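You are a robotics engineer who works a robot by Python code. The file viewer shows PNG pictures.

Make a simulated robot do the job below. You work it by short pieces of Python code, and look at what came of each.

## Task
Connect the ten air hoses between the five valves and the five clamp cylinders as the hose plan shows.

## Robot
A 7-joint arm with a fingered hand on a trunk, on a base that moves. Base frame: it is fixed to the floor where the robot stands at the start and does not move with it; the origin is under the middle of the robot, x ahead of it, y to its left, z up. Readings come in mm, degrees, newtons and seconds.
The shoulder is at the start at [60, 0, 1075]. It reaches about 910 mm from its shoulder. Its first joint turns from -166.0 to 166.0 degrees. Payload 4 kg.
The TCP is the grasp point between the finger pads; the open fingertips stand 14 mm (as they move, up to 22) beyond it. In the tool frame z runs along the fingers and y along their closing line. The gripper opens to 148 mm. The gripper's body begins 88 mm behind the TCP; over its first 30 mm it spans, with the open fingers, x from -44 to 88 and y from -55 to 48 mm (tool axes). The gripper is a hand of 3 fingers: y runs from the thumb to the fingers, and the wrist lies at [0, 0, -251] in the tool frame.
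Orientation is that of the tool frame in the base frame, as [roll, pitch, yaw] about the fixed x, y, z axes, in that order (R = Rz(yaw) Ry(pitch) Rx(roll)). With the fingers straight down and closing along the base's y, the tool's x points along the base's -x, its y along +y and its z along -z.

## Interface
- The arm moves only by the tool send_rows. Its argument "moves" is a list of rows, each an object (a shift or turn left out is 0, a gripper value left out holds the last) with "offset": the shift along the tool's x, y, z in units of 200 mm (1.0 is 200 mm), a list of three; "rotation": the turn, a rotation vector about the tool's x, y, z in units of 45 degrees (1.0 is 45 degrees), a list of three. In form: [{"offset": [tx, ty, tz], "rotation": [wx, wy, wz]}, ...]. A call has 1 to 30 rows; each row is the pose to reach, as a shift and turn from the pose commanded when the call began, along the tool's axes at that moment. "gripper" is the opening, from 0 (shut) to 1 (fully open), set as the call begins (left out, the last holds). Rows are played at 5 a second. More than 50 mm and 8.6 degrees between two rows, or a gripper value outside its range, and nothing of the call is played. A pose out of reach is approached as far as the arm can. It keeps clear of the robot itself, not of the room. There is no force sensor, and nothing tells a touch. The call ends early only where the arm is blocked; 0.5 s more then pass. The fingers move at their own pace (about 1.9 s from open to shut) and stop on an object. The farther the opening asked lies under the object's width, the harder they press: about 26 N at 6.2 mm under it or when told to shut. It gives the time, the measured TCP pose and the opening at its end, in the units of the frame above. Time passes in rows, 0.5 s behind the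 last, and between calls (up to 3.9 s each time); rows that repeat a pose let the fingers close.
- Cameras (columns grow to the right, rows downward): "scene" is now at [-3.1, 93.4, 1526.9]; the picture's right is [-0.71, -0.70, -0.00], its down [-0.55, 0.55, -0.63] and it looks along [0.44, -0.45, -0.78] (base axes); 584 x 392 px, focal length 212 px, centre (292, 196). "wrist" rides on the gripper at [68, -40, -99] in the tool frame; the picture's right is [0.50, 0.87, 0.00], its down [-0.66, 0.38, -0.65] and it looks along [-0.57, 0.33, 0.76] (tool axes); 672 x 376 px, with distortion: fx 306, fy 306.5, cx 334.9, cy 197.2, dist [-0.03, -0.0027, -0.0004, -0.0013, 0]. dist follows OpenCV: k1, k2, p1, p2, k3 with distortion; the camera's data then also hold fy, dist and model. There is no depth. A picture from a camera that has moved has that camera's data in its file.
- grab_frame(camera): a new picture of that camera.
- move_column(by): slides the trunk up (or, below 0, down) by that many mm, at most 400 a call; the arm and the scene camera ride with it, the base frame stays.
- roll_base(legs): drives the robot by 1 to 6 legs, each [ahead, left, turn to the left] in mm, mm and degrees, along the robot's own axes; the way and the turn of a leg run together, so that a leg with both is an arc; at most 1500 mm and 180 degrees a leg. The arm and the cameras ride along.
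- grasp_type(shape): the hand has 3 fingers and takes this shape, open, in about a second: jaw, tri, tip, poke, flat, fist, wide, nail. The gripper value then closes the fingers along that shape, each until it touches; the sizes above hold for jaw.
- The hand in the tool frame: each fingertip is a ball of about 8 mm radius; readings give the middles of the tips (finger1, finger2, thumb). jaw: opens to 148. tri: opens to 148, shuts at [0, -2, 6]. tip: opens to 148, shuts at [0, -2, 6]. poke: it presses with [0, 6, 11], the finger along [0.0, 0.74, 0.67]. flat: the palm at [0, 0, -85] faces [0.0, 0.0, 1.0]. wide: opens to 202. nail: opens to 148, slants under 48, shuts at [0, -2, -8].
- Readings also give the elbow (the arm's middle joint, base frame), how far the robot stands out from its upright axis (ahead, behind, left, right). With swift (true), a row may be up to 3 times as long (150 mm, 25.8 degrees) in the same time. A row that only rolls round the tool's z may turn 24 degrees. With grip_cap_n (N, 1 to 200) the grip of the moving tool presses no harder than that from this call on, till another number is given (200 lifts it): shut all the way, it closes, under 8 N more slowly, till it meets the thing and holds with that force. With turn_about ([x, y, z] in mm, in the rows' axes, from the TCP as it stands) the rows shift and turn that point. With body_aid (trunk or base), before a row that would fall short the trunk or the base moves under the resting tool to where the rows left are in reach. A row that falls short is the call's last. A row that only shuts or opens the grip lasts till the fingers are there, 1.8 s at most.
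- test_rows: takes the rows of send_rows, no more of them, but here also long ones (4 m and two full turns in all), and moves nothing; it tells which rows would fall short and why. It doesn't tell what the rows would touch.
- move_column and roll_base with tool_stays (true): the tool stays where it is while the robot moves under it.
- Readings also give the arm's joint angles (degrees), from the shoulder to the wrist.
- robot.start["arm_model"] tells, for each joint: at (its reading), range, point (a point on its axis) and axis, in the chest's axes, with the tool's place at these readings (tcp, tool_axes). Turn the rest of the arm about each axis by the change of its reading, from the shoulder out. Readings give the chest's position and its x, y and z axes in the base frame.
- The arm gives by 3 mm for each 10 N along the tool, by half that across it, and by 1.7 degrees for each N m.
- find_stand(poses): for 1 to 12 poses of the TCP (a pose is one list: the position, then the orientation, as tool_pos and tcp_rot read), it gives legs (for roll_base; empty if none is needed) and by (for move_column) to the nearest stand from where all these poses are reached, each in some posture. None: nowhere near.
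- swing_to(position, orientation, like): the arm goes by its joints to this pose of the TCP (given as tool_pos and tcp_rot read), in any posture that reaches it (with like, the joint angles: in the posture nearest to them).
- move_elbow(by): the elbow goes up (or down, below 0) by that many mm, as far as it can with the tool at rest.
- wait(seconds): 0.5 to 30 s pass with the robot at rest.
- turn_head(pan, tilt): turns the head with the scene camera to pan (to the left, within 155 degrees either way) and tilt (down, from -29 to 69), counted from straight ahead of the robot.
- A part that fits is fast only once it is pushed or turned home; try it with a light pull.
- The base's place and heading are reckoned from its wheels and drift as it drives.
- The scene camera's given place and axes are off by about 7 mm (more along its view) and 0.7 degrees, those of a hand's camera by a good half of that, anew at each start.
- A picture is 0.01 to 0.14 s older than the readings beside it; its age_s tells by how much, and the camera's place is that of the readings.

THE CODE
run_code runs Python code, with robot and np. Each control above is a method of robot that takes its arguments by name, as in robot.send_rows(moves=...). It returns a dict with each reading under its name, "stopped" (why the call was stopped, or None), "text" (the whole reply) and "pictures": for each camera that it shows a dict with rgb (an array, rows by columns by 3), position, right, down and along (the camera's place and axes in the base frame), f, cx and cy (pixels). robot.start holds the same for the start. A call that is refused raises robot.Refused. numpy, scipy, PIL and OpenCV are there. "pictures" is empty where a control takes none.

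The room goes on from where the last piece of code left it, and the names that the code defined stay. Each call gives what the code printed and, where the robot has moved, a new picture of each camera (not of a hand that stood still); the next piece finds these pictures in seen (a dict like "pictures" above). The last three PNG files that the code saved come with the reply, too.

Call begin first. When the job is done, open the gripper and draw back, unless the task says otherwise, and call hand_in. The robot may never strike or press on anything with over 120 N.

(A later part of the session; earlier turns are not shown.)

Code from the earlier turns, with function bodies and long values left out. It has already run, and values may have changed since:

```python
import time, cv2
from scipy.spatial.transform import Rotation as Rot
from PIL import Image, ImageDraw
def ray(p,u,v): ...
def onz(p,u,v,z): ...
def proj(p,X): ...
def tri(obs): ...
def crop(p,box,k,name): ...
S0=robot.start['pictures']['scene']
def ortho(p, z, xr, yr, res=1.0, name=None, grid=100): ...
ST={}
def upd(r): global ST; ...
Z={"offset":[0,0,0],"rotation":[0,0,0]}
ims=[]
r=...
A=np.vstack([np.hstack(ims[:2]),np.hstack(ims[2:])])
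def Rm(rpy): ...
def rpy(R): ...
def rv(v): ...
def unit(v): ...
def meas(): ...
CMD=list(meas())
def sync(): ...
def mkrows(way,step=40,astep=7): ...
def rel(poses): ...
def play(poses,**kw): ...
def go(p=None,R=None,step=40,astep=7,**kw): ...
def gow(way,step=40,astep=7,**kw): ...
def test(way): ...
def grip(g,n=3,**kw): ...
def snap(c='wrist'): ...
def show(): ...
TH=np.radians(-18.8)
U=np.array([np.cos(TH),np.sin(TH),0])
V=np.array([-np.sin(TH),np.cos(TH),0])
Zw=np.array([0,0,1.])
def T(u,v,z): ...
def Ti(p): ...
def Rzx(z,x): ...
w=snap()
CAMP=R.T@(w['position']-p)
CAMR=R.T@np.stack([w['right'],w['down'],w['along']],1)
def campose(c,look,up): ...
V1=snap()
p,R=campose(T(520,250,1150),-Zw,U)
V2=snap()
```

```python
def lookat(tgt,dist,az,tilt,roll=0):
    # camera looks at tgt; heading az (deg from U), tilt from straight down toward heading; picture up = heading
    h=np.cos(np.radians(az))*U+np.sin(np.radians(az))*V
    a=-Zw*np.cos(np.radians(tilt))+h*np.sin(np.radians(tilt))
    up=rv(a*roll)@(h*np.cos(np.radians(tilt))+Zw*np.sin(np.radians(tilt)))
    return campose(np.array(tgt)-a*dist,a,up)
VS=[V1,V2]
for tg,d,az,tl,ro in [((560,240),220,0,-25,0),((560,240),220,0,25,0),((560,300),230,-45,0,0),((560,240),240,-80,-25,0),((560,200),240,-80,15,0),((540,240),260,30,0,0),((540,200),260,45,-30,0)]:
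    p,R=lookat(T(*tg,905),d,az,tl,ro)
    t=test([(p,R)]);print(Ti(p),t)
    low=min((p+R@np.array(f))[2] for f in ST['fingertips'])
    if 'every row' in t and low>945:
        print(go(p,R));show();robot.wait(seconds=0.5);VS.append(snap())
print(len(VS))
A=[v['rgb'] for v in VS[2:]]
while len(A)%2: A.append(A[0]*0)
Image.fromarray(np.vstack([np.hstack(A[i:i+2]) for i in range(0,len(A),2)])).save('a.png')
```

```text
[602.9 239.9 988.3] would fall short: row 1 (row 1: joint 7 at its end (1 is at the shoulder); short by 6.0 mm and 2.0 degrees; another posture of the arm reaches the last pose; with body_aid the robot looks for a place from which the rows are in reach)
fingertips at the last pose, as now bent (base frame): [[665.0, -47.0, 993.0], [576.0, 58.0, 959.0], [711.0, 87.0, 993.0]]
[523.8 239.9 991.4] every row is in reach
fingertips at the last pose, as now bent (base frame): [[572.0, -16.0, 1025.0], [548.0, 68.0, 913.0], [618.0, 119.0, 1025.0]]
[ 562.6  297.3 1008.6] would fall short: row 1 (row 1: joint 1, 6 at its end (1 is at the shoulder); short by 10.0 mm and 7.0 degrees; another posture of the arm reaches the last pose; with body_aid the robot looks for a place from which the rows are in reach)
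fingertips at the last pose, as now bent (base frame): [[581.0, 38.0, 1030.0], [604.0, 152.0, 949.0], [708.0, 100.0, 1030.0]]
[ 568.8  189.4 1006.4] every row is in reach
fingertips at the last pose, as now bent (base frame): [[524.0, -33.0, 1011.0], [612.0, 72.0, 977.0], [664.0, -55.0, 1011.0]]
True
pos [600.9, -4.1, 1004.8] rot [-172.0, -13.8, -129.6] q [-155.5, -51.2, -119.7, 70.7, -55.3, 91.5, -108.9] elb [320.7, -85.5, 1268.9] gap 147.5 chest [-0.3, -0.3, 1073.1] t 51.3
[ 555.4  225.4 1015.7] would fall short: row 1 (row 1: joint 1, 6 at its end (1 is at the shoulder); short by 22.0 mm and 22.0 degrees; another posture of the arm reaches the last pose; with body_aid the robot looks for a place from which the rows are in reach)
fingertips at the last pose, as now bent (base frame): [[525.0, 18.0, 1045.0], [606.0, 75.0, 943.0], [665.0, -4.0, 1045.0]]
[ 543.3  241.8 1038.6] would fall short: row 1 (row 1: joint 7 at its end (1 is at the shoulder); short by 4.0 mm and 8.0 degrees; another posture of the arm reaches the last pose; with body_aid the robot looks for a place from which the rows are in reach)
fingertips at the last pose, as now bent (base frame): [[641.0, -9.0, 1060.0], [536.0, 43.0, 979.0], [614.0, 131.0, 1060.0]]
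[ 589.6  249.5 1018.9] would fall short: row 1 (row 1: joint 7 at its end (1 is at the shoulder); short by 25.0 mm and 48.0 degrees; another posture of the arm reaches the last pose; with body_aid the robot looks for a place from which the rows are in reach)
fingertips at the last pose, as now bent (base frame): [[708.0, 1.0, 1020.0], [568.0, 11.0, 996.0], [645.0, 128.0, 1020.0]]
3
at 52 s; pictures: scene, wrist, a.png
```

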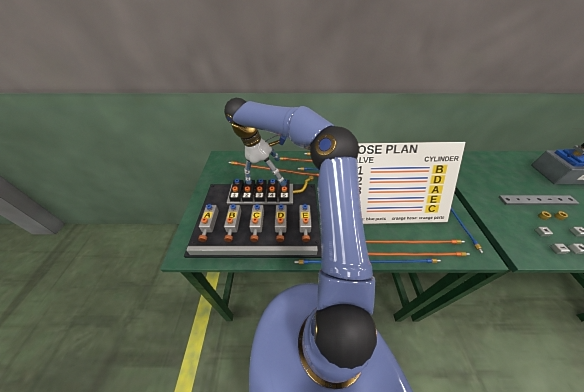

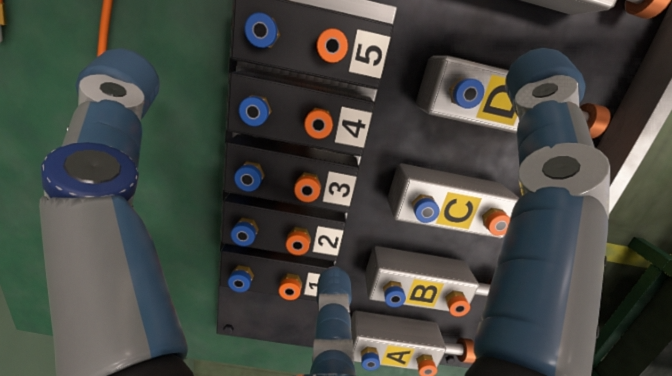

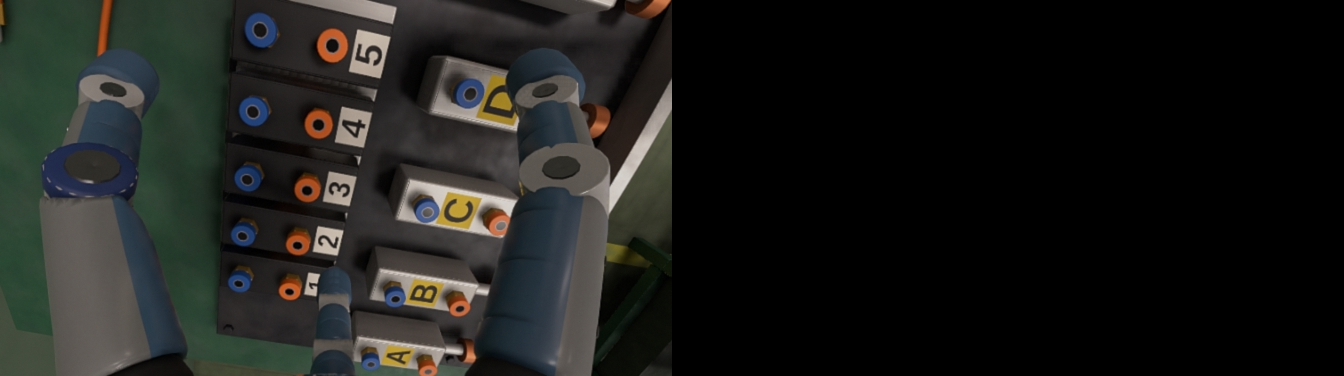

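```python
AM=robot.start['arm_model']
Q0=np.array(AM['at']);QR=np.array(AM['range']);JP=np.array(AM['point']);JA=np.array([unit(a) for a in AM['axis']])
TCP0=np.array(AM['tcp']);TR0=Rot.from_matrix(np.array(AM['tool_axes']).T).as_matrix()
def _rod(a,t):
    K=np.array([[0,-a[2],a[1]],[a[2],0,-a[0]],[-a[1],a[0],0]]);return np.eye(3)+np.sin(t)*K+(1-np.cos(t))*K@K
def chest():
    return np.array(ST['chest position'],float),Rot.from_matrix(np.array(ST['chest axes']).T).as_matrix()
def fk(q,ch=None,full=False):
    cp,cR=chest() if ch is None else ch
    R=cR.copy();t=cp.copy();ps=[];ax=[]
    for i in range(7):
        ps.append(R@JP[i]+t);ax.append(R@JA[i])
        Ri=_rod(JA[i],np.radians(q[i]-Q0[i]));t=t+R@(JP[i]-Ri@JP[i]);R=R@Ri
    p=R@TCP0+t;Rt=R@TR0
    return (p,Rt,np.array(ps),np.array(ax)) if full else (p,Rt)
def ik(p,R,q0,ch=None,pref=None,it=80):
    q=np.array(q0,float);ch=chest() if ch is None else ch
    for k in range(it):
        pp,RR,ps,ax=fk(q,ch,True)
        e=np.r_[(p-pp)/300,Rot.from_matrix(R@RR.T).as_rotvec()]
        J=np.vstack([np.cross(ax,pp-ps).T/300,ax.T])
        Ji=J.T@np.linalg.inv(J@J.T+1e-3*np.eye(6))
        dq=Ji@e
        if pref is not None and k<it-15: dq+=(np.eye(7)-Ji@J)@(np.radians(pref-q)*0.2)
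        m=np.abs(dq).max()
        if m>0.3:dq*=0.3/m
        q=np.clip(q+np.degrees(dq),QR[:,0]+1,QR[:,1]-1)
        if np.linalg.norm(e)<1e-4 and pref is None: break
    pp,RR=fk(q,ch)
    return q,np.linalg.norm(p-pp),np.degrees(np.linalg.norm(Rot.from_matrix(R@RR.T).as_rotvec()))
p,R,ps,ax=fk(ST['joint angles'],full=True);print(p,rpy(R),ST['tool_pos'],ST['tcp_rot'],ps[3],ST['elbow'])
p,R,ps,ax=fk(np.zeros(7),full=True);print(p,rpy(R));print(ps);print(np.round(ax,2))
p,R=campose(T(520,250,1330),-Zw,U)
for pref in [[0,20,0,90,0,60,0],[0,20,0,90,0,60,120],[0,20,0,90,0,60,-120]]:
    pref=np.array(pref,float);print(ik(p,R,pref,pref=pref))
```

```text
[ 599.7   -4.6 1004.3] [-172.   -13.9 -129.7] [600.9, -4.1, 1004.8] [-172.0, -13.8, -129.6] [ 322.1  -84.9 1270.1] [320.7, -85.5, 1268.9]
[  59.7   -0.2 1984.1] [-0. -0. 90.]
[[  59.8   -0.3  911.4]
 [  59.8   -0.3 1073.3]
 [  59.7   -0.3 1174.3]
 [  96.2   -0.2 1409.9]
 [  59.7   -0.2 1513.4]
 [  59.7   -0.2 1733.4]
 [  59.7   -0.2 1803.4]]
[[-0.  0. -1.]
 [ 0.  1. -0.]
 [-0.  0.  1.]
 [-0.  1. -0.]
 [ 0.  0.  1.]
 [-0.  1. -0.]
 [-0. -0.  1.]]
(array([-16.3,   3.3,   2.4,  95.7, -31.1,  50.9, 170.8]), np.float64(1.1368683772161603e-13), np.float64(3.136519608560431e-14))
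(array([-12.6,   3.3,   6.3,  95.7, -31.4,  51. , 171. ]), np.float64(0.00042908582518441294), np.float64(0.06116544657719532))
(array([   1.8,    3.5,   21.5,   95.7,  -32.9,   51.5, -171. ]), np.float64(0.11976028030616645), np.float64(16.885359274012394))
at 52 s; pictures: none, as the robot has not moved
```

```python
for q7 in [0,90,180,-90]:
    p,R=fk([0,20,0,90,0,60,q7]);print(q7,p,np.round(R[:,0],2).tolist(),np.round(R[:,1],2).tolist(),np.round(R[:,2],2).tolist())
print(go(CMD[0]+[0,0,200]));show()
def swing(p,R,like):
    r=upd(robot.swing_to(position=np.array(p).tolist(),orientation=rpy(R).tolist(),like=list(map(float,like))));CMD[0],CMD[1]=np.array(p,float),R.copy()
    pp,RR=meas()
    if np.linalg.norm(pp-p)>10: print(r['text']);sync()
    show()
p,R=fk([-15,10,0,85,0,70,90]);print(p,Ti(p))
swing(p,R,[-15,10,0,85,0,70,90])
```

```text
0 [ 569.2   -0.3 1053.9] [-0.0, 1.0, -0.0] [0.98, 0.0, 0.17] [0.17, -0.0, -0.98]
90 [ 569.1   -0.4 1053.9] [0.98, 0.0, 0.17] [0.0, -1.0, 0.0] [0.17, -0.0, -0.98]
180 [ 569.    -0.3 1053.9] [0.0, -1.0, 0.0] [-0.98, -0.0, -0.17] [0.17, -0.0, -0.98]
-90 [ 569.1   -0.2 1053.9] [-0.98, -0.0, -0.17] [-0.0, 1.0, -0.0] [0.17, -0.0, -0.98]
off by 46.8459452851271 0.32213139030440635
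t: 53.1
tool_pos: [600.9, -3.6, 1159.6]
tcp_rot: [-171.9, -13.5, -129.6]
finger_gap: 147.5
shape: jaw
fingertips: [[71.1, 41.3, 5.8], [-71.7, 40.4, 5.2], [0.0, -82.2, 5.5]]
joint angles: [-164.3, -49.4, -112.3, 42.2, -61.8, 114.9, -121.9]
elbow: [324.4, -39.4, 1283.7]
out of reach, approached as far as the arm can: row 4 (row 4: joint 1, 6 at its end (1 is at the shoulder); short by 7.0 mm and 0.0 degrees)
joints allow a turn about the tool's z of: [290.0, -50.0]
trunk travel left (down, up): [-510.0, 80.0]
robot x, y, heading: [1.2, 0.9, -0.1]
stands out: [677.0, 285.0, 316.0, 261.0]
chest position: [-0.3, -0.2, 1074.0]
chest axes: [[1.0, 0.0, 0.0], [0.0, 1.0, -0.0002], [0.0, 0.0002, 1.0]]
head pan, tilt: [-19.1, 48.0]
False
pos [600.9, -3.6, 1159.6] rot [-171.9, -13.5, -129.6] q [-164.3, -49.4, -112.3, 42.2, -61.8, 114.9, -121.9] elb [324.4, -39.4, 1283.7] gap 147.5 chest [-0.3, -0.2, 1074.0] t 53.1
[ 527.9  125.2 1165.3] [ 459.4  288.6 1165.3]
pos [527.1, 126.2, 1165.6] rot [-179.9, -15.1, 14.8] q [-15.7, 9.7, -0.9, 85.8, 0.3, 69.3, 89.9] elb [146.3, 25.1, 1402.6] gap 147.5 chest [-0.3, 1.2, 1075.0] t 57.4
at 57 s; pictures: scene, wrist
```

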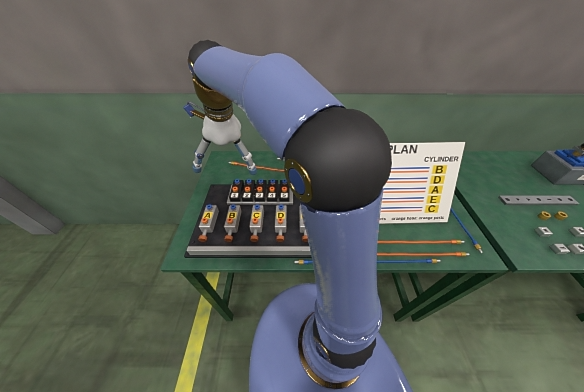

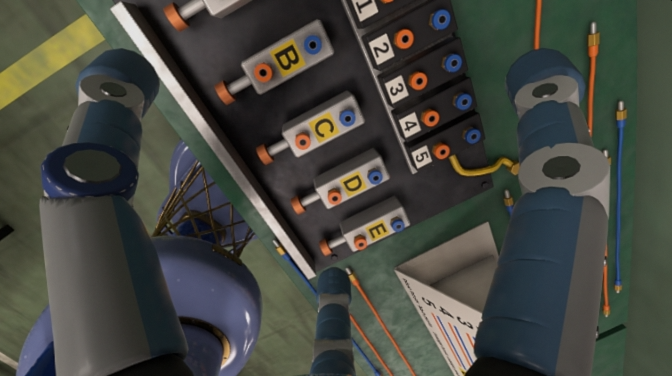

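```python
def visit(p,R,zmin=950):
    t=test([(p,R)])
    low=min((p+R@np.array(f))[2] for f in ST['fingertips'])
    if 'every row' in t and low>zmin:
        ok=go(p,R);show();upd(robot.wait(seconds=0.5));return snap()
    print('skip',low,t.split('\n')[0][:150]);return None
for tg,d,az,tl,ro in [((560,240),260,45,-20,0),((560,280),240,80,-10,0),((540,200),250,90,-35,0),((520,260),250,130,-35,0),((480,240),260,170,-40,0),((560,330),240,100,-30,0),((560,150),240,60,-30,0),((580,240),240,20,0,0)]:
    p,R=lookat(T(*tg,905),d,az,tl,ro)
    v=visit(p,R)
    if v is not None: VS.append(v)
print(len(VS))
def mont(ps,name,nc=2):
    A=[v['rgb'] if isinstance(v,dict) else v for v in ps]
    while len(A)%nc: A.append(A[0]*0)
    Image.fromarray(np.vstack([np.hstack(A[i:i+nc]) for i in range(0,len(A),nc)])).save(name)
mont(VS[3:],'a.png')
```

```text
pos [651.5, 68.9, 1028.7] rot [-169.2, -17.8, -5.6] q [-5.8, 29.8, -3.9, 82.2, 13.4, 49.5, 89.6] elb [258.5, 17.2, 1348.7] gap 147.5 chest [-0.4, 1.3, 1075.0] t 58.9
pos [632.0, 104.7, 1016.1] rot [-163.4, -26.3, 27.4] q [10.0, 31.6, 13.3, 85.8, 25.8, 50.5, 44.9] elb [267.0, -29.1, 1344.3] gap 147.5 chest [-0.2, 1.2, 1075.0] t 61.1
pos [599.4, 84.1, 1004.9] rot [-177.2, -5.0, 41.1] q [-3.8, 34.2, 4.3, 76.5, 3.0, 66.8, 55.0] elb [278.4, 20.6, 1331.0] gap 147.5 chest [-0.3, 1.1, 1075.0] t 62.8
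pos [548.1, 147.4, 1004.4] rot [-177.2, -4.9, 81.1] q [-4.7, 30.8, 13.6, 82.9, -1.4, 67.4, 25.8] elb [262.4, 24.3, 1343.5] gap 147.5 chest [-0.2, 1.3, 1075.0] t 64.9
pos [454.1, 114.6, 1005.5] rot [-179.7, -0.8, 121.0] q [1.9, 14.9, 20.7, 107.2, -5.4, 59.4, -10.0] elb [180.7, 9.3, 1392.7] gap 147.5 chest [-0.2, 1.3, 1075.0] t 67.1
pos [645.6, 191.6, 1001.3] rot [-174.5, -9.5, 50.6] q [-9.7, 47.6, 9.3, 54.2, 3.1, 73.9, 54.0] elb [327.0, 52.9, 1275.7] gap 147.5 chest [-0.3, 1.2, 1074.7] t 70.3
pos [624.0, 1.8, 1000.5] rot [-174.2, -9.7, 10.6] q [2.7, 33.3, -1.1, 79.0, 9.9, 60.0, 70.9] elb [275.4, -13.1, 1336.8] gap 147.5 chest [-0.2, 1.4, 1074.6] t 72.4
pos [629.6, 40.4, 1019.4] rot [-156.5, -34.3, -36.4] q [-19.0, 17.9, -16.4, 112.0, 13.4, 10.3, 111.9] elb [190.6, 32.0, 1384.0] gap 147.5 chest [0.0, 1.1, 1074.6] t 74.9
11
at 75 s; pictures: scene, wrist, a.png
```

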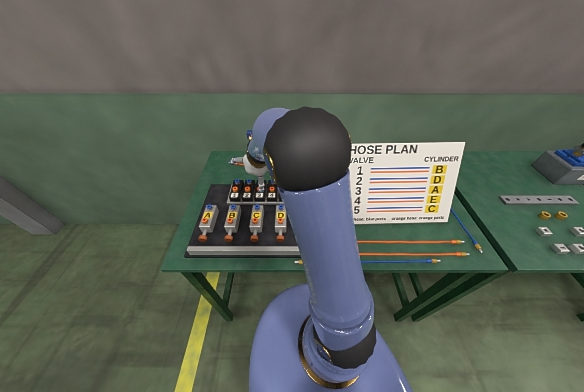

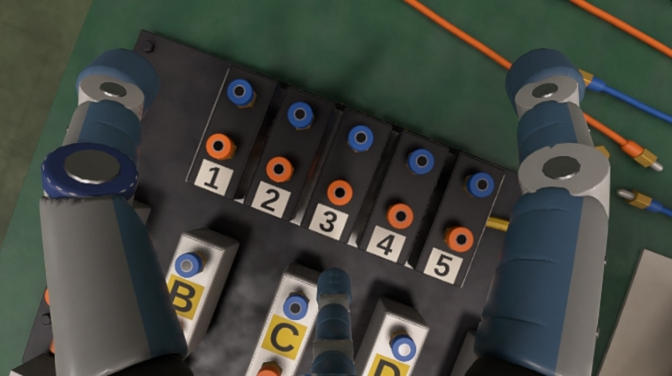

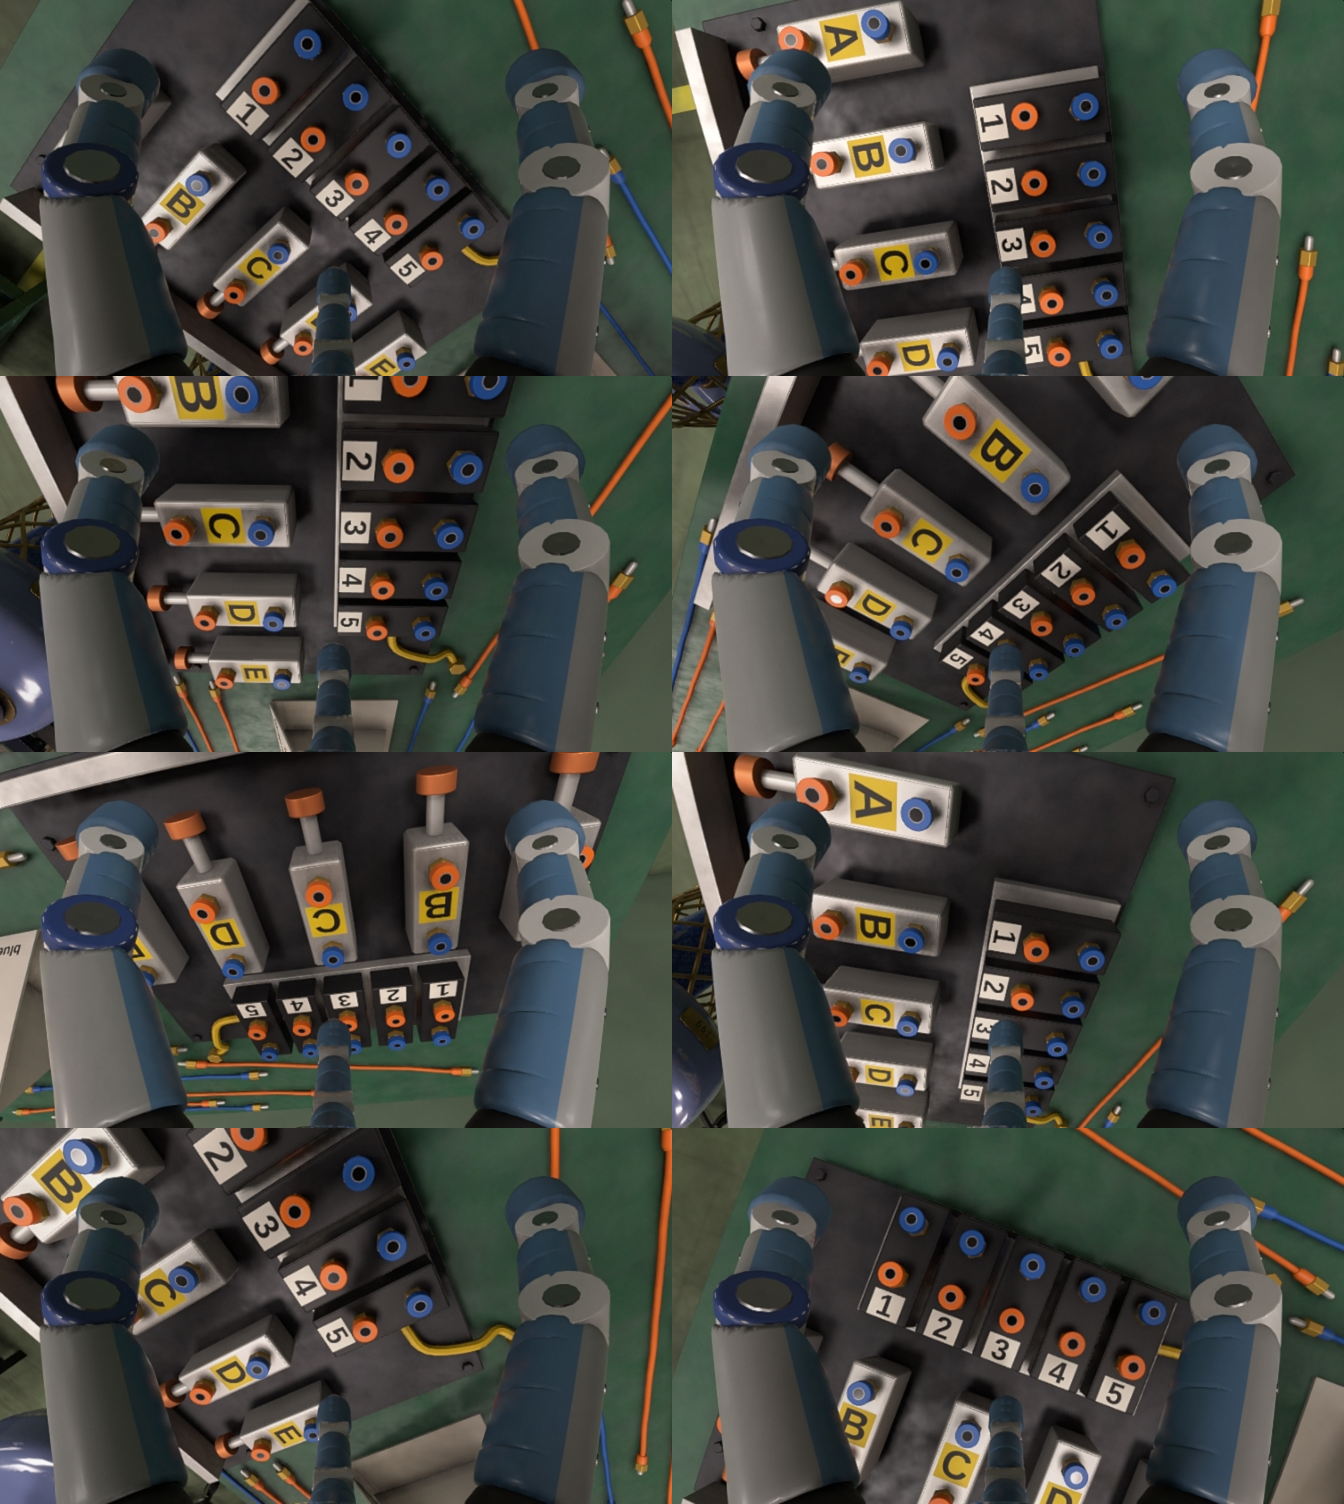

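```python
from scipy import ndimage as ndi
from scipy.optimize import least_squares
def holes(p):
    im=cv2.resize(p['rgb'],None,fx=4,fy=4,interpolation=cv2.INTER_CUBIC).astype(float)
    r,g,b=im[...,0],im[...,1],im[...,2]
    out=[]
    for col,m in (('b',(b-r>45)&(b-g>25)),('o',(r-b>70)&(r-g>45))):
        h=ndi.binary_fill_holes(m)&~m
        L,n=ndi.label(h)
        for i,sl in enumerate(ndi.find_objects(L)):
            mm=L[sl]==i+1;a=mm.sum()
            if a<120 or a>7000: continue
            if a/mm.size<0.6: continue
            y,x=np.nonzero(mm);out.append((col,(x.mean()+sl[1].start+.5)/4-.5,(y.mean()+sl[0].start+.5)/4-.5,a/16))
    return out
# initial port guess from V1,V2
a=tri([(V1,688/2,233/2),(V2,707/2,111/2)]);b=tri([(V1,688/2,298/2),(V2,707/2,226/2)]);c=tri([(V1,685/2,437/2),(V2,702/2,470/2)]);d=tri([(V1,553/2,526/2),(V2,469/2,624/2)])
print([ (Ti(x[0]),x[1]) for x in (a,b,c,d)])
zv,zc=(a[0][2]+b[0][2])/2,(c[0][2]+d[0][2])/2
PORT={}
for i,(x,y) in enumerate([(542,231),(615,232),(688,233),(761,234),(834,235)]): PORT['%db'%(i+1)]=onz(V1,x/2,y/2,zv)
for i,(x,y) in enumerate([(541,297),(614,298),(688,298),(761,300),(834,301)]): PORT['%do'%(i+1)]=onz(V1,x/2,y/2,zv)
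for i,(x,y) in enumerate([(423,434),(553,436),(685,437),(817,439),(947,441)]): PORT['ABCDE'[i]+'b']=onz(V1,x/2,y/2,zc)
for i,(x,y) in enumerate([(422,524),(553,526),(684,528),(815,529),(945,531)]): PORT['ABCDE'[i]+'o']=onz(V1,x/2,y/2,zc)
for k in PORT: print(k,Ti(PORT[k]))
HS=[holes(v) for v in VS]
def match(v,hs,tol=14):
    o={}
    for k,X in PORT.items():
        uv=proj(v,X)[0]
        c=[(np.hypot(h[1]-uv[0],h[2]-uv[1]),h) for h in hs if h[0]==k[1]]
        if c:
            dd,h=min(c)
            if dd<tol:o[k]=(h[1],h[2],dd)
    return o
OB=[match(v,h) for v,h in zip(VS,HS)]
for o,h in zip(OB,HS): print(len(h),len(o),np.mean([x[2] for x in o.values()]))
```

```text
[(array([625.8, 234.9, 913.4]), [0.3, 0.3]), (array([582.6, 234.8, 908.2]), [0.3, 0.3]), (array([487.5, 237.4, 913.2]), [0.4, 0.4]), (array([428.6, 326.8, 916.1]), [0.6, 0.6])]
1b [628.1 334.1 910.8]
2b [627.3 284.3 910.8]
3b [626.5 234.5 910.8]
4b [625.8 184.6 910.8]
5b [625.2 134.4 910.8]
1o [583.1 334.9 910.8]
2o [582.3 285.1 910.8]
3o [582.1 234.7 910.8]
4o [580.7 184.8 910.8]
5o [580.  134.7 910.8]
Ab [490.3 414.5 914.6]
Bb [488.8 326.3 914.6]
Cb [487.8 237.1 914.6]
Db [486.1 147.6 914.6]
Eb [484.2  58.2 914.6]
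Ao [429.3 415.7 914.6]
Bo [427.9 326.6 914.6]
Co [426.2 238.  914.6]
Do [425.  148.9 914.6]
Eo [422.7  59.4 914.6]
21 19 0.47886834798886513
16 15 1.7639437204746664
16 16 1.5535480328892142
15 15 1.6215811754844058
17 17 2.284376956314484
16 16 2.044603925424008
16 15 2.8416823001362848
14 14 2.738704488566918
12 12 3.8446943880158138
12 12 2.042456080026352
13 13 1.1805215540915235
at 75 s; pictures: none, as the robot has not moved
```

```python
def camR(p): return Rot.from_matrix(np.stack([p['right'],p['down'],p['along']],1)).as_matrix()
for v in VS:
    p,R=v['tool'];print(R.T@(v['position']-p),np.round(np.degrees(Rot.from_matrix((R@CAMR).T@camR(v)).as_rotvec()),2).tolist())
def adj(p,x):
    q=dict(p);Rc=camR(p);q['position']=np.array(p['position'])+Rc@x[:3];Rn=Rc@rv(x[3:6])
    q['right'],q['down'],q['along']=Rn.T;return q
KEYS=list(PORT)
def ba(sp,sa):
    def f(x,split=False):
        P=x[6:66].reshape(20,3);res=[]
        for i,(v,o) in enumerate(zip(VS,OB)):
            q=adj(adj(v,x[:6]),x[66+6*i:72+6*i]);ks=list(o)
            res.append(((proj(q,P[[KEYS.index(k) for k in ks]])-np.array([o[k][:2] for k in ks]))/0.25).ravel())
        pr=(x[66:].reshape(-1,6)/np.array([sp]*3+[sa]*3)).ravel()
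        if split: return res
        return np.r_[np.concatenate(res),pr,x[:3]/5,x[3:6]/0.6]
    x0=np.r_[np.zeros(6),np.array([PORT[k] for k in KEYS]).ravel(),np.zeros(6*len(VS))]
    s=least_squares(f,x0,loss='soft_l1',f_scale=2)
    print('rms px',[round(float(np.sqrt(np.mean(r**2))*.25),2) for r in f(s.x,True)]);print('he',np.round(s.x[:6],2).tolist())
    return s.x
x=ba(0.01,0.003)
x=ba(0.5,0.15)
print(np.round(x[66:].reshape(-1,6),2).tolist())
for k,X in zip(KEYS,x[6:66].reshape(20,3)): print(k,Ti(X))
```

```text
[ 67.2 -38.7 -99.6] [0.18, -0.05, -0.01]
[ 67.7 -37.9 -99. ] [0.02, -0.01, -0.11]
[ 68.7 -38.1 -99.8] [0.23, -0.05, -0.12]
[ 67.8 -38.4 -98.1] [-0.09, -0.09, 0.02]
[ 65.9 -39.  -99.1] [0.0, -0.06, 0.0]
[ 67.6 -39.1 -98. ] [0.23, -0.1, 0.15]
[ 67.2 -39.5 -98.6] [0.14, -0.1, -0.02]
[ 68.9 -40.6 -97.3] [0.13, 0.06, 0.03]
[ 67.4 -40.3 -99.1] [0.11, -0.04, 0.06]
[ 67.6 -38.7 -99.2] [0.07, -0.03, -0.06]
[ 68.7 -36.5 -99.5] [0.16, -0.04, 0.0]
rms px [0.21, 0.28, 0.56, 0.46, 0.17, 0.31, 0.38, 1.02, 0.64, 0.23, 1.33]
he [1.61, 1.12, -2.22, -0.03, -0.15, -0.3]
rms px [0.04, 0.06, 0.04, 0.04, 0.03, 0.05, 0.04, 0.05, 0.04, 0.05, 0.05]
he [1.4, 1.27, -3.05, -0.04, -0.1, -0.17]
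[[-0.03, -0.14, 0.04, 0.07, -0.04, 0.06], [0.33, 0.12, 0.46, 0.04, -0.07, -0.01], [0.06, -0.55, -0.22, 0.05, 0.01, 0.04], [-0.09, 0.33, 0.49, -0.01, -0.0, 0.01], [0.12, -0.01, -0.11, 0.03, 0.0, 0.02], [-0.33, -0.17, -0.44, -0.05, 0.05, -0.03], [0.19, -0.18, -0.27, 0.01, 0.04, -0.06], [-0.1, 0.75, -0.49, -0.11, -0.05, 0.02], [0.45, -0.09, 0.34, -0.02, 0.13, -0.04], [0.08, 0.23, -0.12, -0.05, 0.05, 0.02], [-0.77, -0.2, 0.32, 0.04, -0.12, -0.03]]
1b [627.7 334.4 914.5]
2b [627.  284.4 914.5]
3b [626.1 234.4 914.6]
4b [625.4 184.4 914.7]
5b [624.6 134.5 914.8]
1o [582.8 335.  914.4]
2o [582.  285.1 914.6]
3o [581.2 235.1 914.7]
4o [580.4 185.1 914.7]
5o [579.6 135.2 914.8]
Ab [489.  416.5 914.3]
Bb [487.6 326.5 914.4]
Cb [486.2 236.6 914.6]
Db [484.8 146.7 914.7]
Eb [483.3  56.6 914.8]
Ao [427.  417.4 914.4]
Bo [425.6 327.5 914.5]
Co [424.2 237.6 914.8]
Do [422.8 147.7 914.9]
Eo [421.4  57.8 914.9]
at 75 s; pictures: none, as the robot has not moved
```

```python
HE=x[:6].copy()
Pf=dict(zip(KEYS,x[6:66].reshape(20,3)))
# board model in table coords (u,v,z)
PB={}
for i in range(5):
    PB['%db'%(i+1)]=np.array([622,345-50*i,914.6]);PB['%do'%(i+1)]=np.array([577,345-50*i,914.6])
    PB['ABCDE'[i]+'b']=np.array([482,425-90*i,914.6]);PB['ABCDE'[i]+'o']=np.array([420,425-90*i,914.6])
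FR={'th':-19.7,'o':np.zeros(3)}
def setframe(th,o):
    global U,V
    FR['th']=th;FR['o']=np.array(o,float);t=np.radians(th)
    U=np.array([np.cos(t),np.sin(t),0]);V=np.array([-np.sin(t),np.cos(t),0])
    for k in PB: PORT[k]=T(*PB[k])
def T(u,v,z): return FR['o']+u*U+v*V+z*Zw
def Ti(p): p=np.array(p)-FR['o'];return np.stack([p@U,p@V,p@Zw],-1)
def Td(u,v,z): return u*U+v*V+z*Zw
def Tdi(p): p=np.array(p);return np.stack([p@U,p@V,p@Zw],-1)
def f(x):
    setframe(x[0],x[1:]);return np.concatenate([PORT[k]-Pf[k] for k in KEYS])
s=least_squares(f,[-19.7,0,0,0]);f(s.x);print(s.x.tolist(),np.abs(s.fun).max())
rp=np.mean([v['tool'][1].T@(v['position']-v['tool'][0]) for v in VS],0)
rr=Rot.from_matrix([v['tool'][1].T@camR(v) for v in VS]).mean().as_matrix()
CAMP0,CAMR0=(rp+np.array([68,-40,-99]))/2,rr
CAMP=CAMP0+CAMR0@HE[:3];CAMR=CAMR0@rv(HE[3:]);print(CAMP)
def snap(c='wrist'):
    p=robot.grab_frame(camera=c)['pictures'][c]
    if c=='wrist': p=adj(p,HE)
    p['tool']=meas();p['tips']=ST.get('fingertips');p['cmd']=(CMD[0].copy(),CMD[1].copy());return p
def orthoT(p,z,ur,vr,res=1.0,name=None,grid=100):
    us=np.arange(ur[1],ur[0],-res);vs=np.arange(vr[1],vr[0],-res)
    Y,X=np.meshgrid(vs,us)
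    P=FR['o']+X.reshape(-1,1)*U+Y.reshape(-1,1)*V+z*Zw
    uv=proj(p,P).astype(np.float32)
    c=(P-p['position']);dep=c@p['along'];bad=(dep<10)|(np.linalg.norm(c,axis=1)>dep*2.2)
    uv[bad]=-100
    im=cv2.remap(p['rgb'],uv[:,0].reshape(X.shape),uv[:,1].reshape(X.shape),cv2.INTER_CUBIC)
    im=Image.fromarray(im);d=ImageDraw.Draw(im)
    if grid:
      for x in range(int(np.ceil(ur[0]/grid))*grid,int(ur[1]),grid):
        r=(ur[1]-x)/res;d.text((2,r-5),str(x),fill='yellow')
        for y in range(int(np.ceil(vr[0]/grid))*grid,int(vr[1]),grid):
            c=(vr[1]-y)/res;d.line([(c-3,r),(c+3,r)],fill='yellow');d.line([(c,r-3),(c,r+3)],fill='yellow')
      for y in range(int(np.ceil(vr[0]/grid))*grid,int(vr[1]),grid):
        c=(vr[1]-y)/res;d.text((c-8,2),str(y),fill='yellow')
    if name: im.save(name)
    return im
p,R=campose(T(640,150,1400),-Zw,Td(0.8,0.6,0));print(Ti(p))
v1=visit(p,R,1150)
p,R=campose(T(720,-150,1400),-Zw,Td(1,0.3,0));print(Ti(p))
v2=visit(p,R,1200)
for v,n in ((v1,'a.png'),(v2,'b.png')):
    if v: orthoT(v,838,(250,1050),(-700,600),1.0,n)
```

```text
[-19.69758431668618, 0.11693676807654264, -0.9164371974150899, 0.027209128473555198] 0.28696582922339076
[  69.5  -38.7 -102.1]
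[ 644.8  154.7 1270.8]
pos [658.5, -72.9, 1272.0] rot [-156.9, -34.7, -20.0] q [8.4, 18.9, -10.1, 63.6, 27.5, 64.3, 81.2] elb [199.5, -27.9, 1381.6] gap 147.5 chest [-0.2, 1.3, 1074.6] t 77.2
[ 726.1 -147.2 1270.8]
skip 1213.0598511197225 would fall short: row 1 (row 1: the arm is stretched; short by 27.0 mm and 2.0 degrees; the last pose is in reach with the trunk moved by 50.0 mm; wit
at 78 s; pictures: scene, wrist, a.png
```

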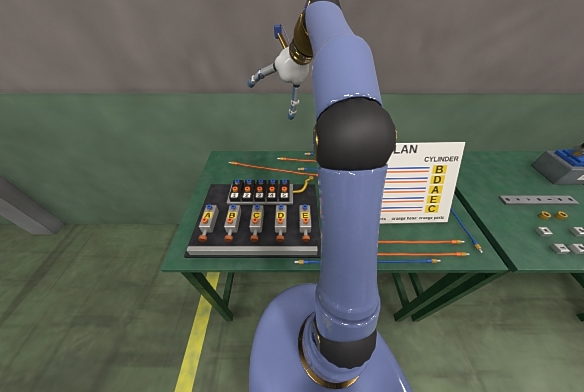

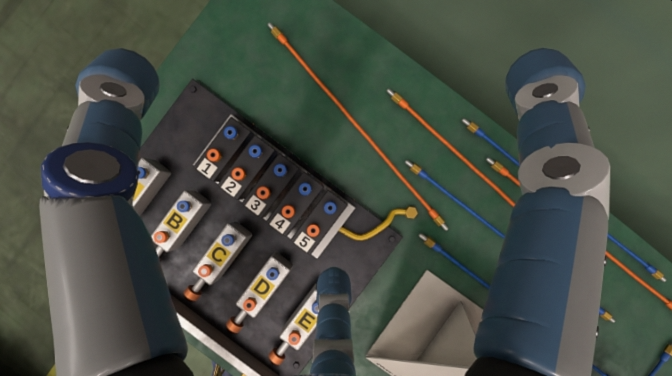

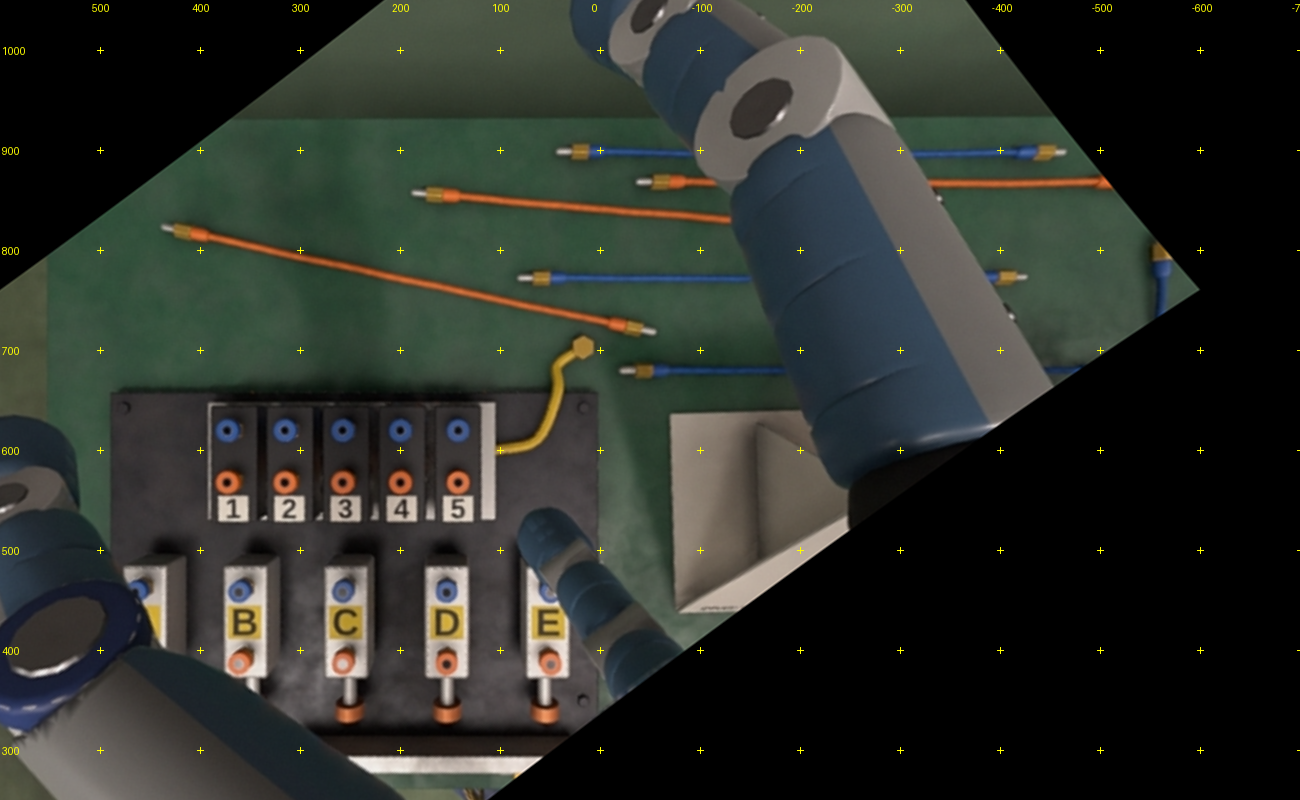

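```python
def column(by,stay=False):
    r=upd(robot.move_column(by=by,tool_stays=stay) if stay else robot.move_column(by=by));sync();show()
column(75)
p,R=campose(T(640,-330,1420),Td(0,0,-1),Td(1,-0.2,0));print(Ti(p))
v2=visit(p,R,1200)
if v2: orthoT(v2,838,(250,1050),(-800,200),1.0,'a.png')
p,R=campose(T(330,-100,1400),Td(0,0,-1),Td(1,0.8,0));print(Ti(p))
v3=visit(p,R,1200)
if v3: orthoT(v3,838,(150,750),(-800,400),1.0,'b.png')
```

```text
pos [659.4, -72.3, 1346.2] rot [-156.8, -34.8, -20.2] q [10.2, 18.7, -7.3, 63.6, 26.1, 64.0, 82.0] elb [197.7, -31.8, 1456.4] gap 147.5 chest [0.3, 0.8, 1147.4] t 79.2
[ 646.7 -330.4 1290.8]
pos [495.0, -529.3, 1289.8] rot [-156.8, -34.5, -68.5] q [44.9, 35.2, -24.2, 49.5, 36.6, 63.2, 83.8] elb [206.9, -169.5, 1405.3] gap 147.5 chest [0.1, 0.9, 1147.4] t 82.3
[ 334.6  -95.2 1270.8]
pos [282.8, -201.6, 1269.3] rot [-157.2, -34.7, -18.5] q [46.4, -18.7, -21.5, 117.0, 34.6, 78.8, 27.7] elb [-3.0, 46.9, 1477.4] gap 147.5 chest [0.1, 0.8, 1147.4] t 85.2
at 86 s; pictures: scene, wrist, a.png, b.png
```

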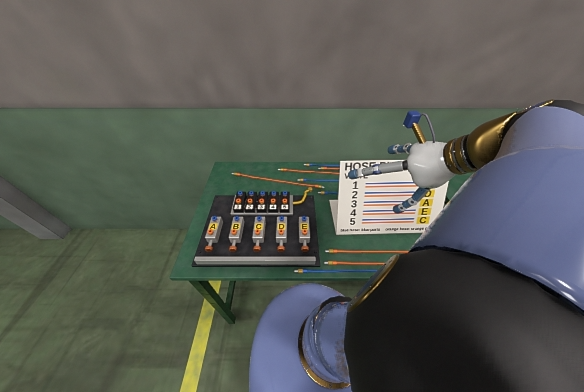

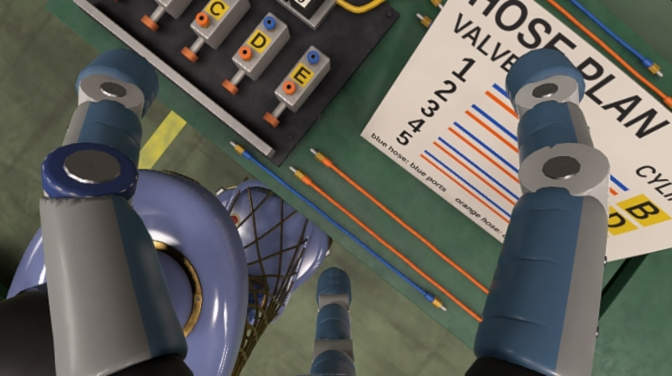

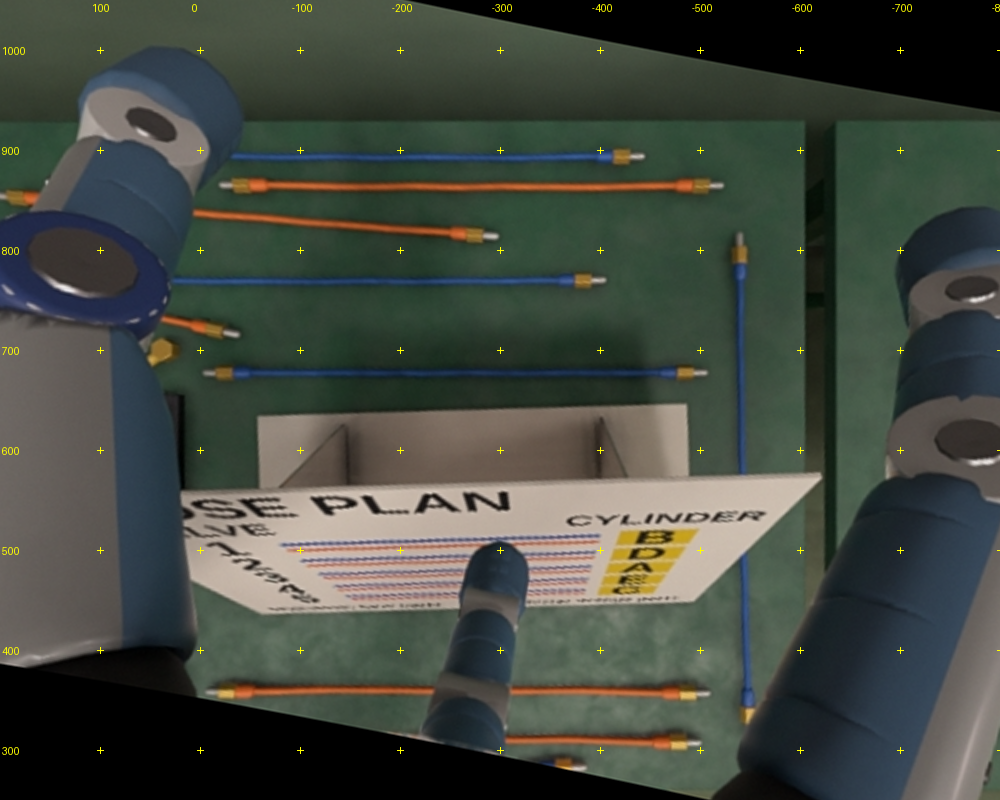

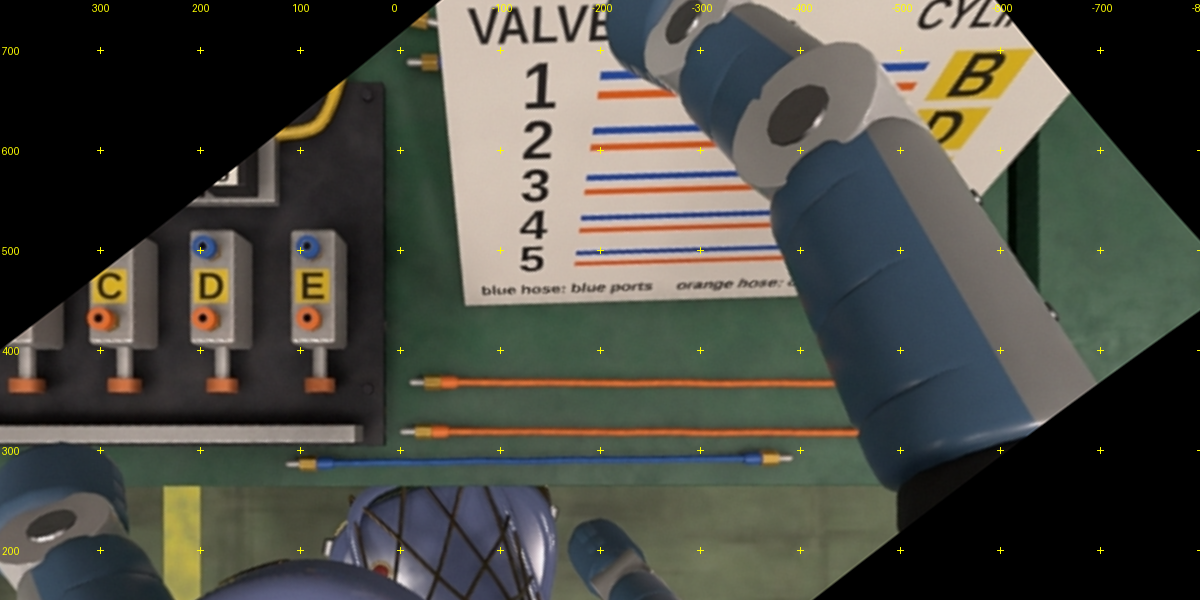

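```python
def px(p,u,v,z): return (p,)+tuple(proj(p,T(u,v,z))[0])
for a,b in [(px(v1,868,-37,838),px(v2,865,-20,838)),(px(v1,680,-20,838),px(v2,677,-3,838)),(px(v1,773,-426,838),px(v2,770,-406,838)),(px(v1,636,-70,838),px(v2,633,-57,838)),(px(v2,357,-6,838),px(v3,368,-10,838)),(px(v2,573,-621,838),px(v3,662,-669,838))]:
    X,e=tri([a,b]);print(Ti(X),e)
p,R=campose(T(340,10,1080),Td(0,0,-1),Td(0.5,0.8,0));print(Ti(p))
v4=visit(p,R,880)
if v4: crop(v4,(0,0,672,376),2,'a.png')
```

```text
[858.6 -30.3 857.8] [1.2, 1.2]
[677.1 -14.1 857.7] [1.4, 1.4]
[ 766.4 -403.2  860. ] [1.3, 1.3]
[634.6 -64.1 853.1] [1.5, 1.5]
[365.9 -14.  854.8] [1.6, 1.6]
[ 589.9 -556.2  956.5] [6.2, 6.2]
[342.8  16.1 950.8]
skip 893.0598511197225 would fall short: row 1 (row 1: joint 4 at its end (1 is at the shoulder); short by 86.0 mm and 5.0 degrees; the last pose is in reach with the trunk
at 86 s; pictures: scene, wrist
```

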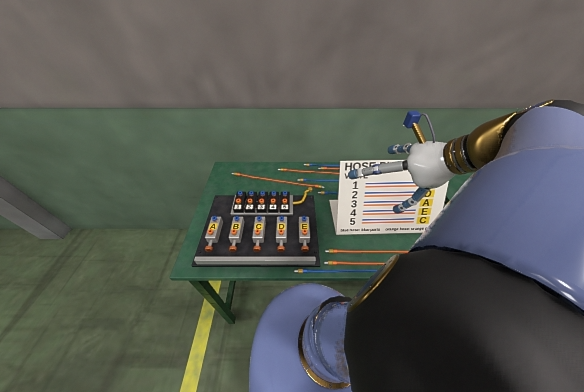

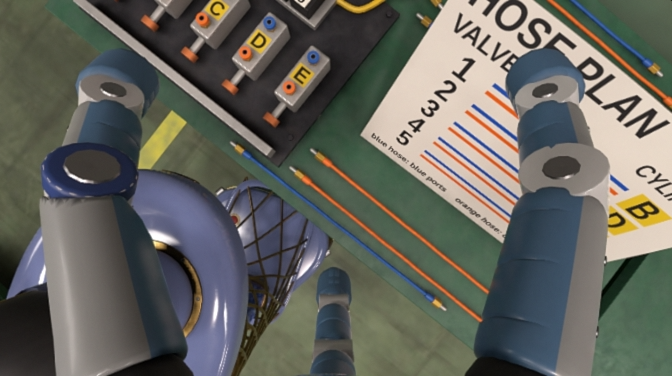

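```python
Rd=Rzx(-Zw,V)
print(test([(T(340,0,1100),Rd),(T(340,0,950),Rd)]))
go(T(340,0,1100),Rd);show()
v4=visit(T(340,-10,950),Rd,900)
v5=visit(T(335,-20,900),Rzx(-Zw,Td(-0.5,0.86,0)),880)
crop(v4,(0,0,672,376),2,'a.png');crop(v5,(0,0,672,376),2,'b.png')
```

```text
every row is in reach
fingertips at the last pose, as now bent (base frame): [[381.0, -62.0, 945.0], [333.0, -196.0, 945.0], [241.0, -87.0, 945.0]]
pos [318.5, -116.4, 1100.5] rot [-179.7, 0.2, 70.3] q [25.1, -8.2, 1.1, 129.1, -0.1, 59.4, -4.2] elb [47.1, 7.3, 1485.0] gap 147.5 chest [0.0, 0.7, 1147.4] t 88.7
pos [315.7, -124.4, 950.4] rot [-179.6, 0.1, 70.2] q [25.5, 11.4, -0.4, 140.8, -0.1, 28.2, -5.9] elb [152.8, -44.5, 1470.8] gap 147.5 chest [-0.1, 0.9, 1147.5] t 89.9
pos [306.5, -130.1, 900.0] rot [-179.8, 0.0, 100.4] q [32.5, 20.6, 5.0, 142.8, -6.4, 16.9, -32.1] elb [189.7, -79.7, 1449.2] gap 147.5 chest [0.1, 0.8, 1147.5] t 91.8
at 92 s; pictures: scene, wrist, a.png, b.png
```

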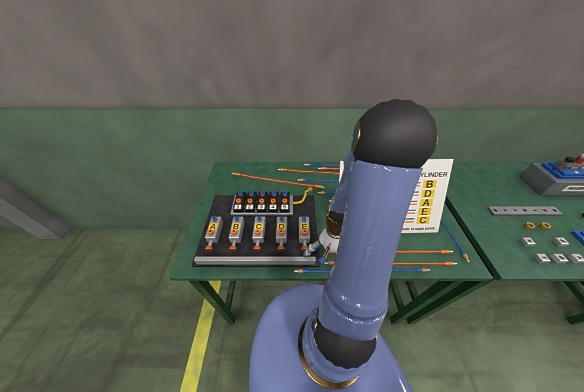

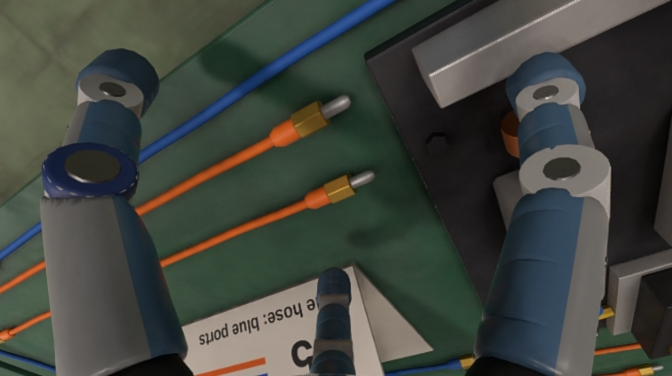

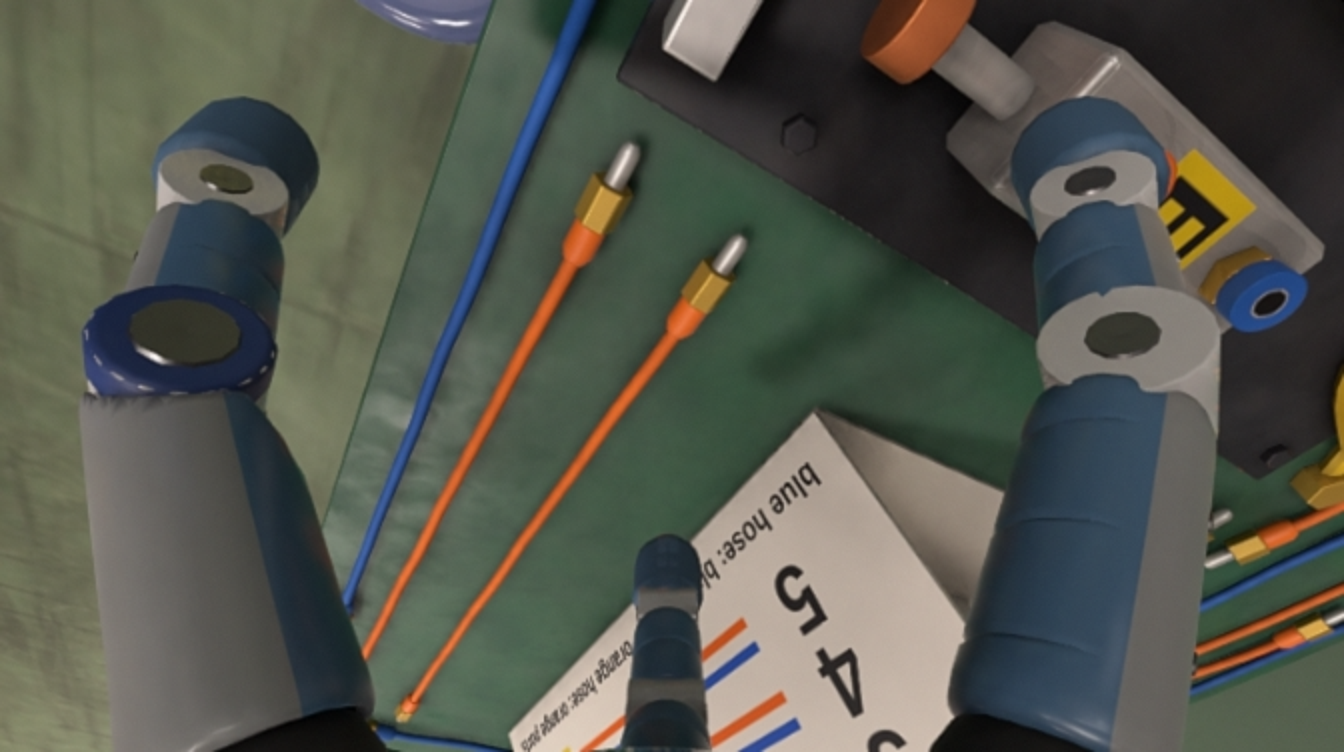

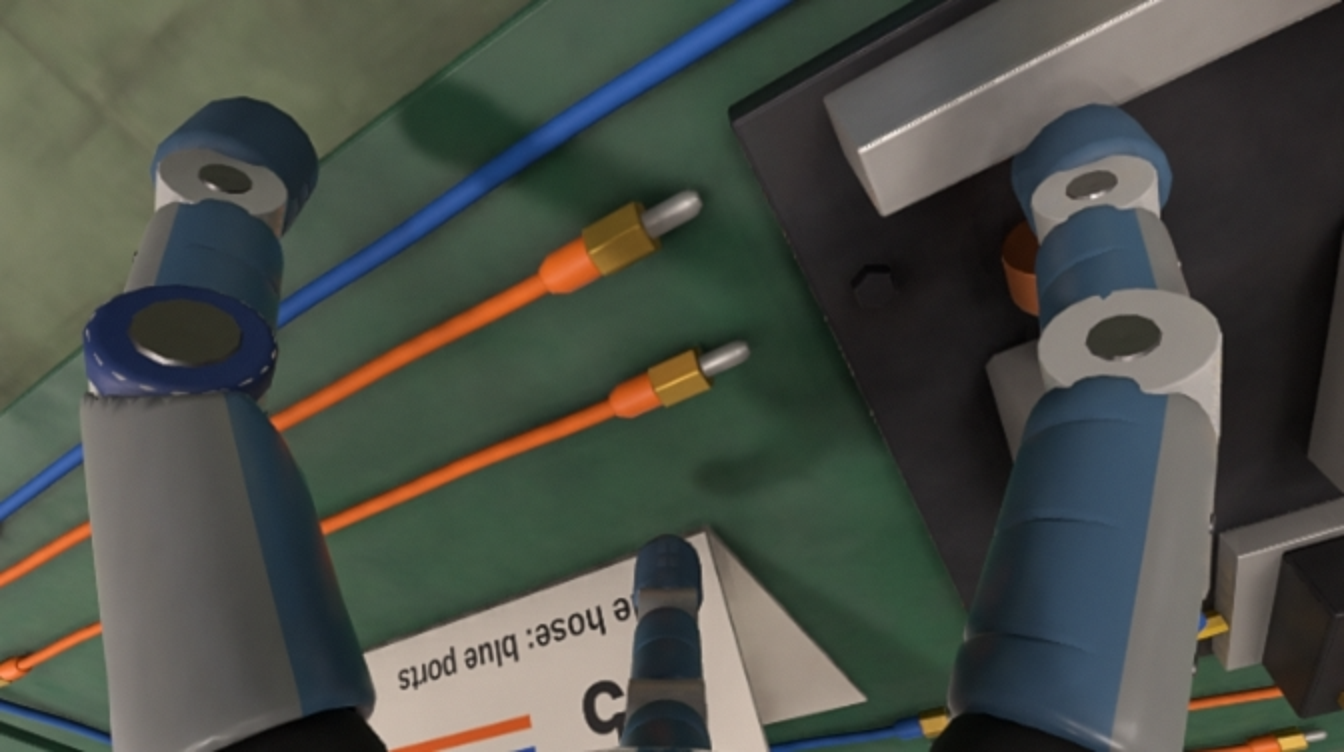

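```python
print(ST['fingertips'])
go(CMD[0]+[0,0,50])
for a,b in [((701,201),(633,142)),((749,348),(741,235))]:
    X,e=tri([(v5,a[0]/2-.25,a[1]/2-.25),(v4,b[0]/2-.25,b[1]/2-.25)]);print(Ti(X),e)
for a,b in [((873,284),(798,133)),((729,108),(617,76)),((704,532),(815,409)),((862,152),(665,48))]:
    X,e=tri([(v5,a[0]/2-.25,a[1]/2-.25),(v4,b[0]/2-.25,b[1]/2-.25)]);print(Ti(X),e)
orthoT(v5,856.5,(290,385),(-80,20),0.1,'a.png',10)
orthoT(v4,856.5,(290,385),(-80,20),0.1,'b.png',10)
```

```text
[[71.2, 42.3, 6.5], [-71.7, 40.4, 5.2], [0.0, -82.2, 5.5]]
[320.   -3.8 857. ] [0.0, 0.0]
[367.4 -13.2 855.7] [0.2, 0.2]
[362.1  25.3 859.3] [0.4, 0.4]
[306.5  10.4 851.2] [1.3, 1.3]
[445.5 -68.9 850.2] [0.4, 0.4]
[312.4  31.  892.4] [0.4, 0.4]
at 93 s; pictures: scene, wrist, a.png, b.png
```

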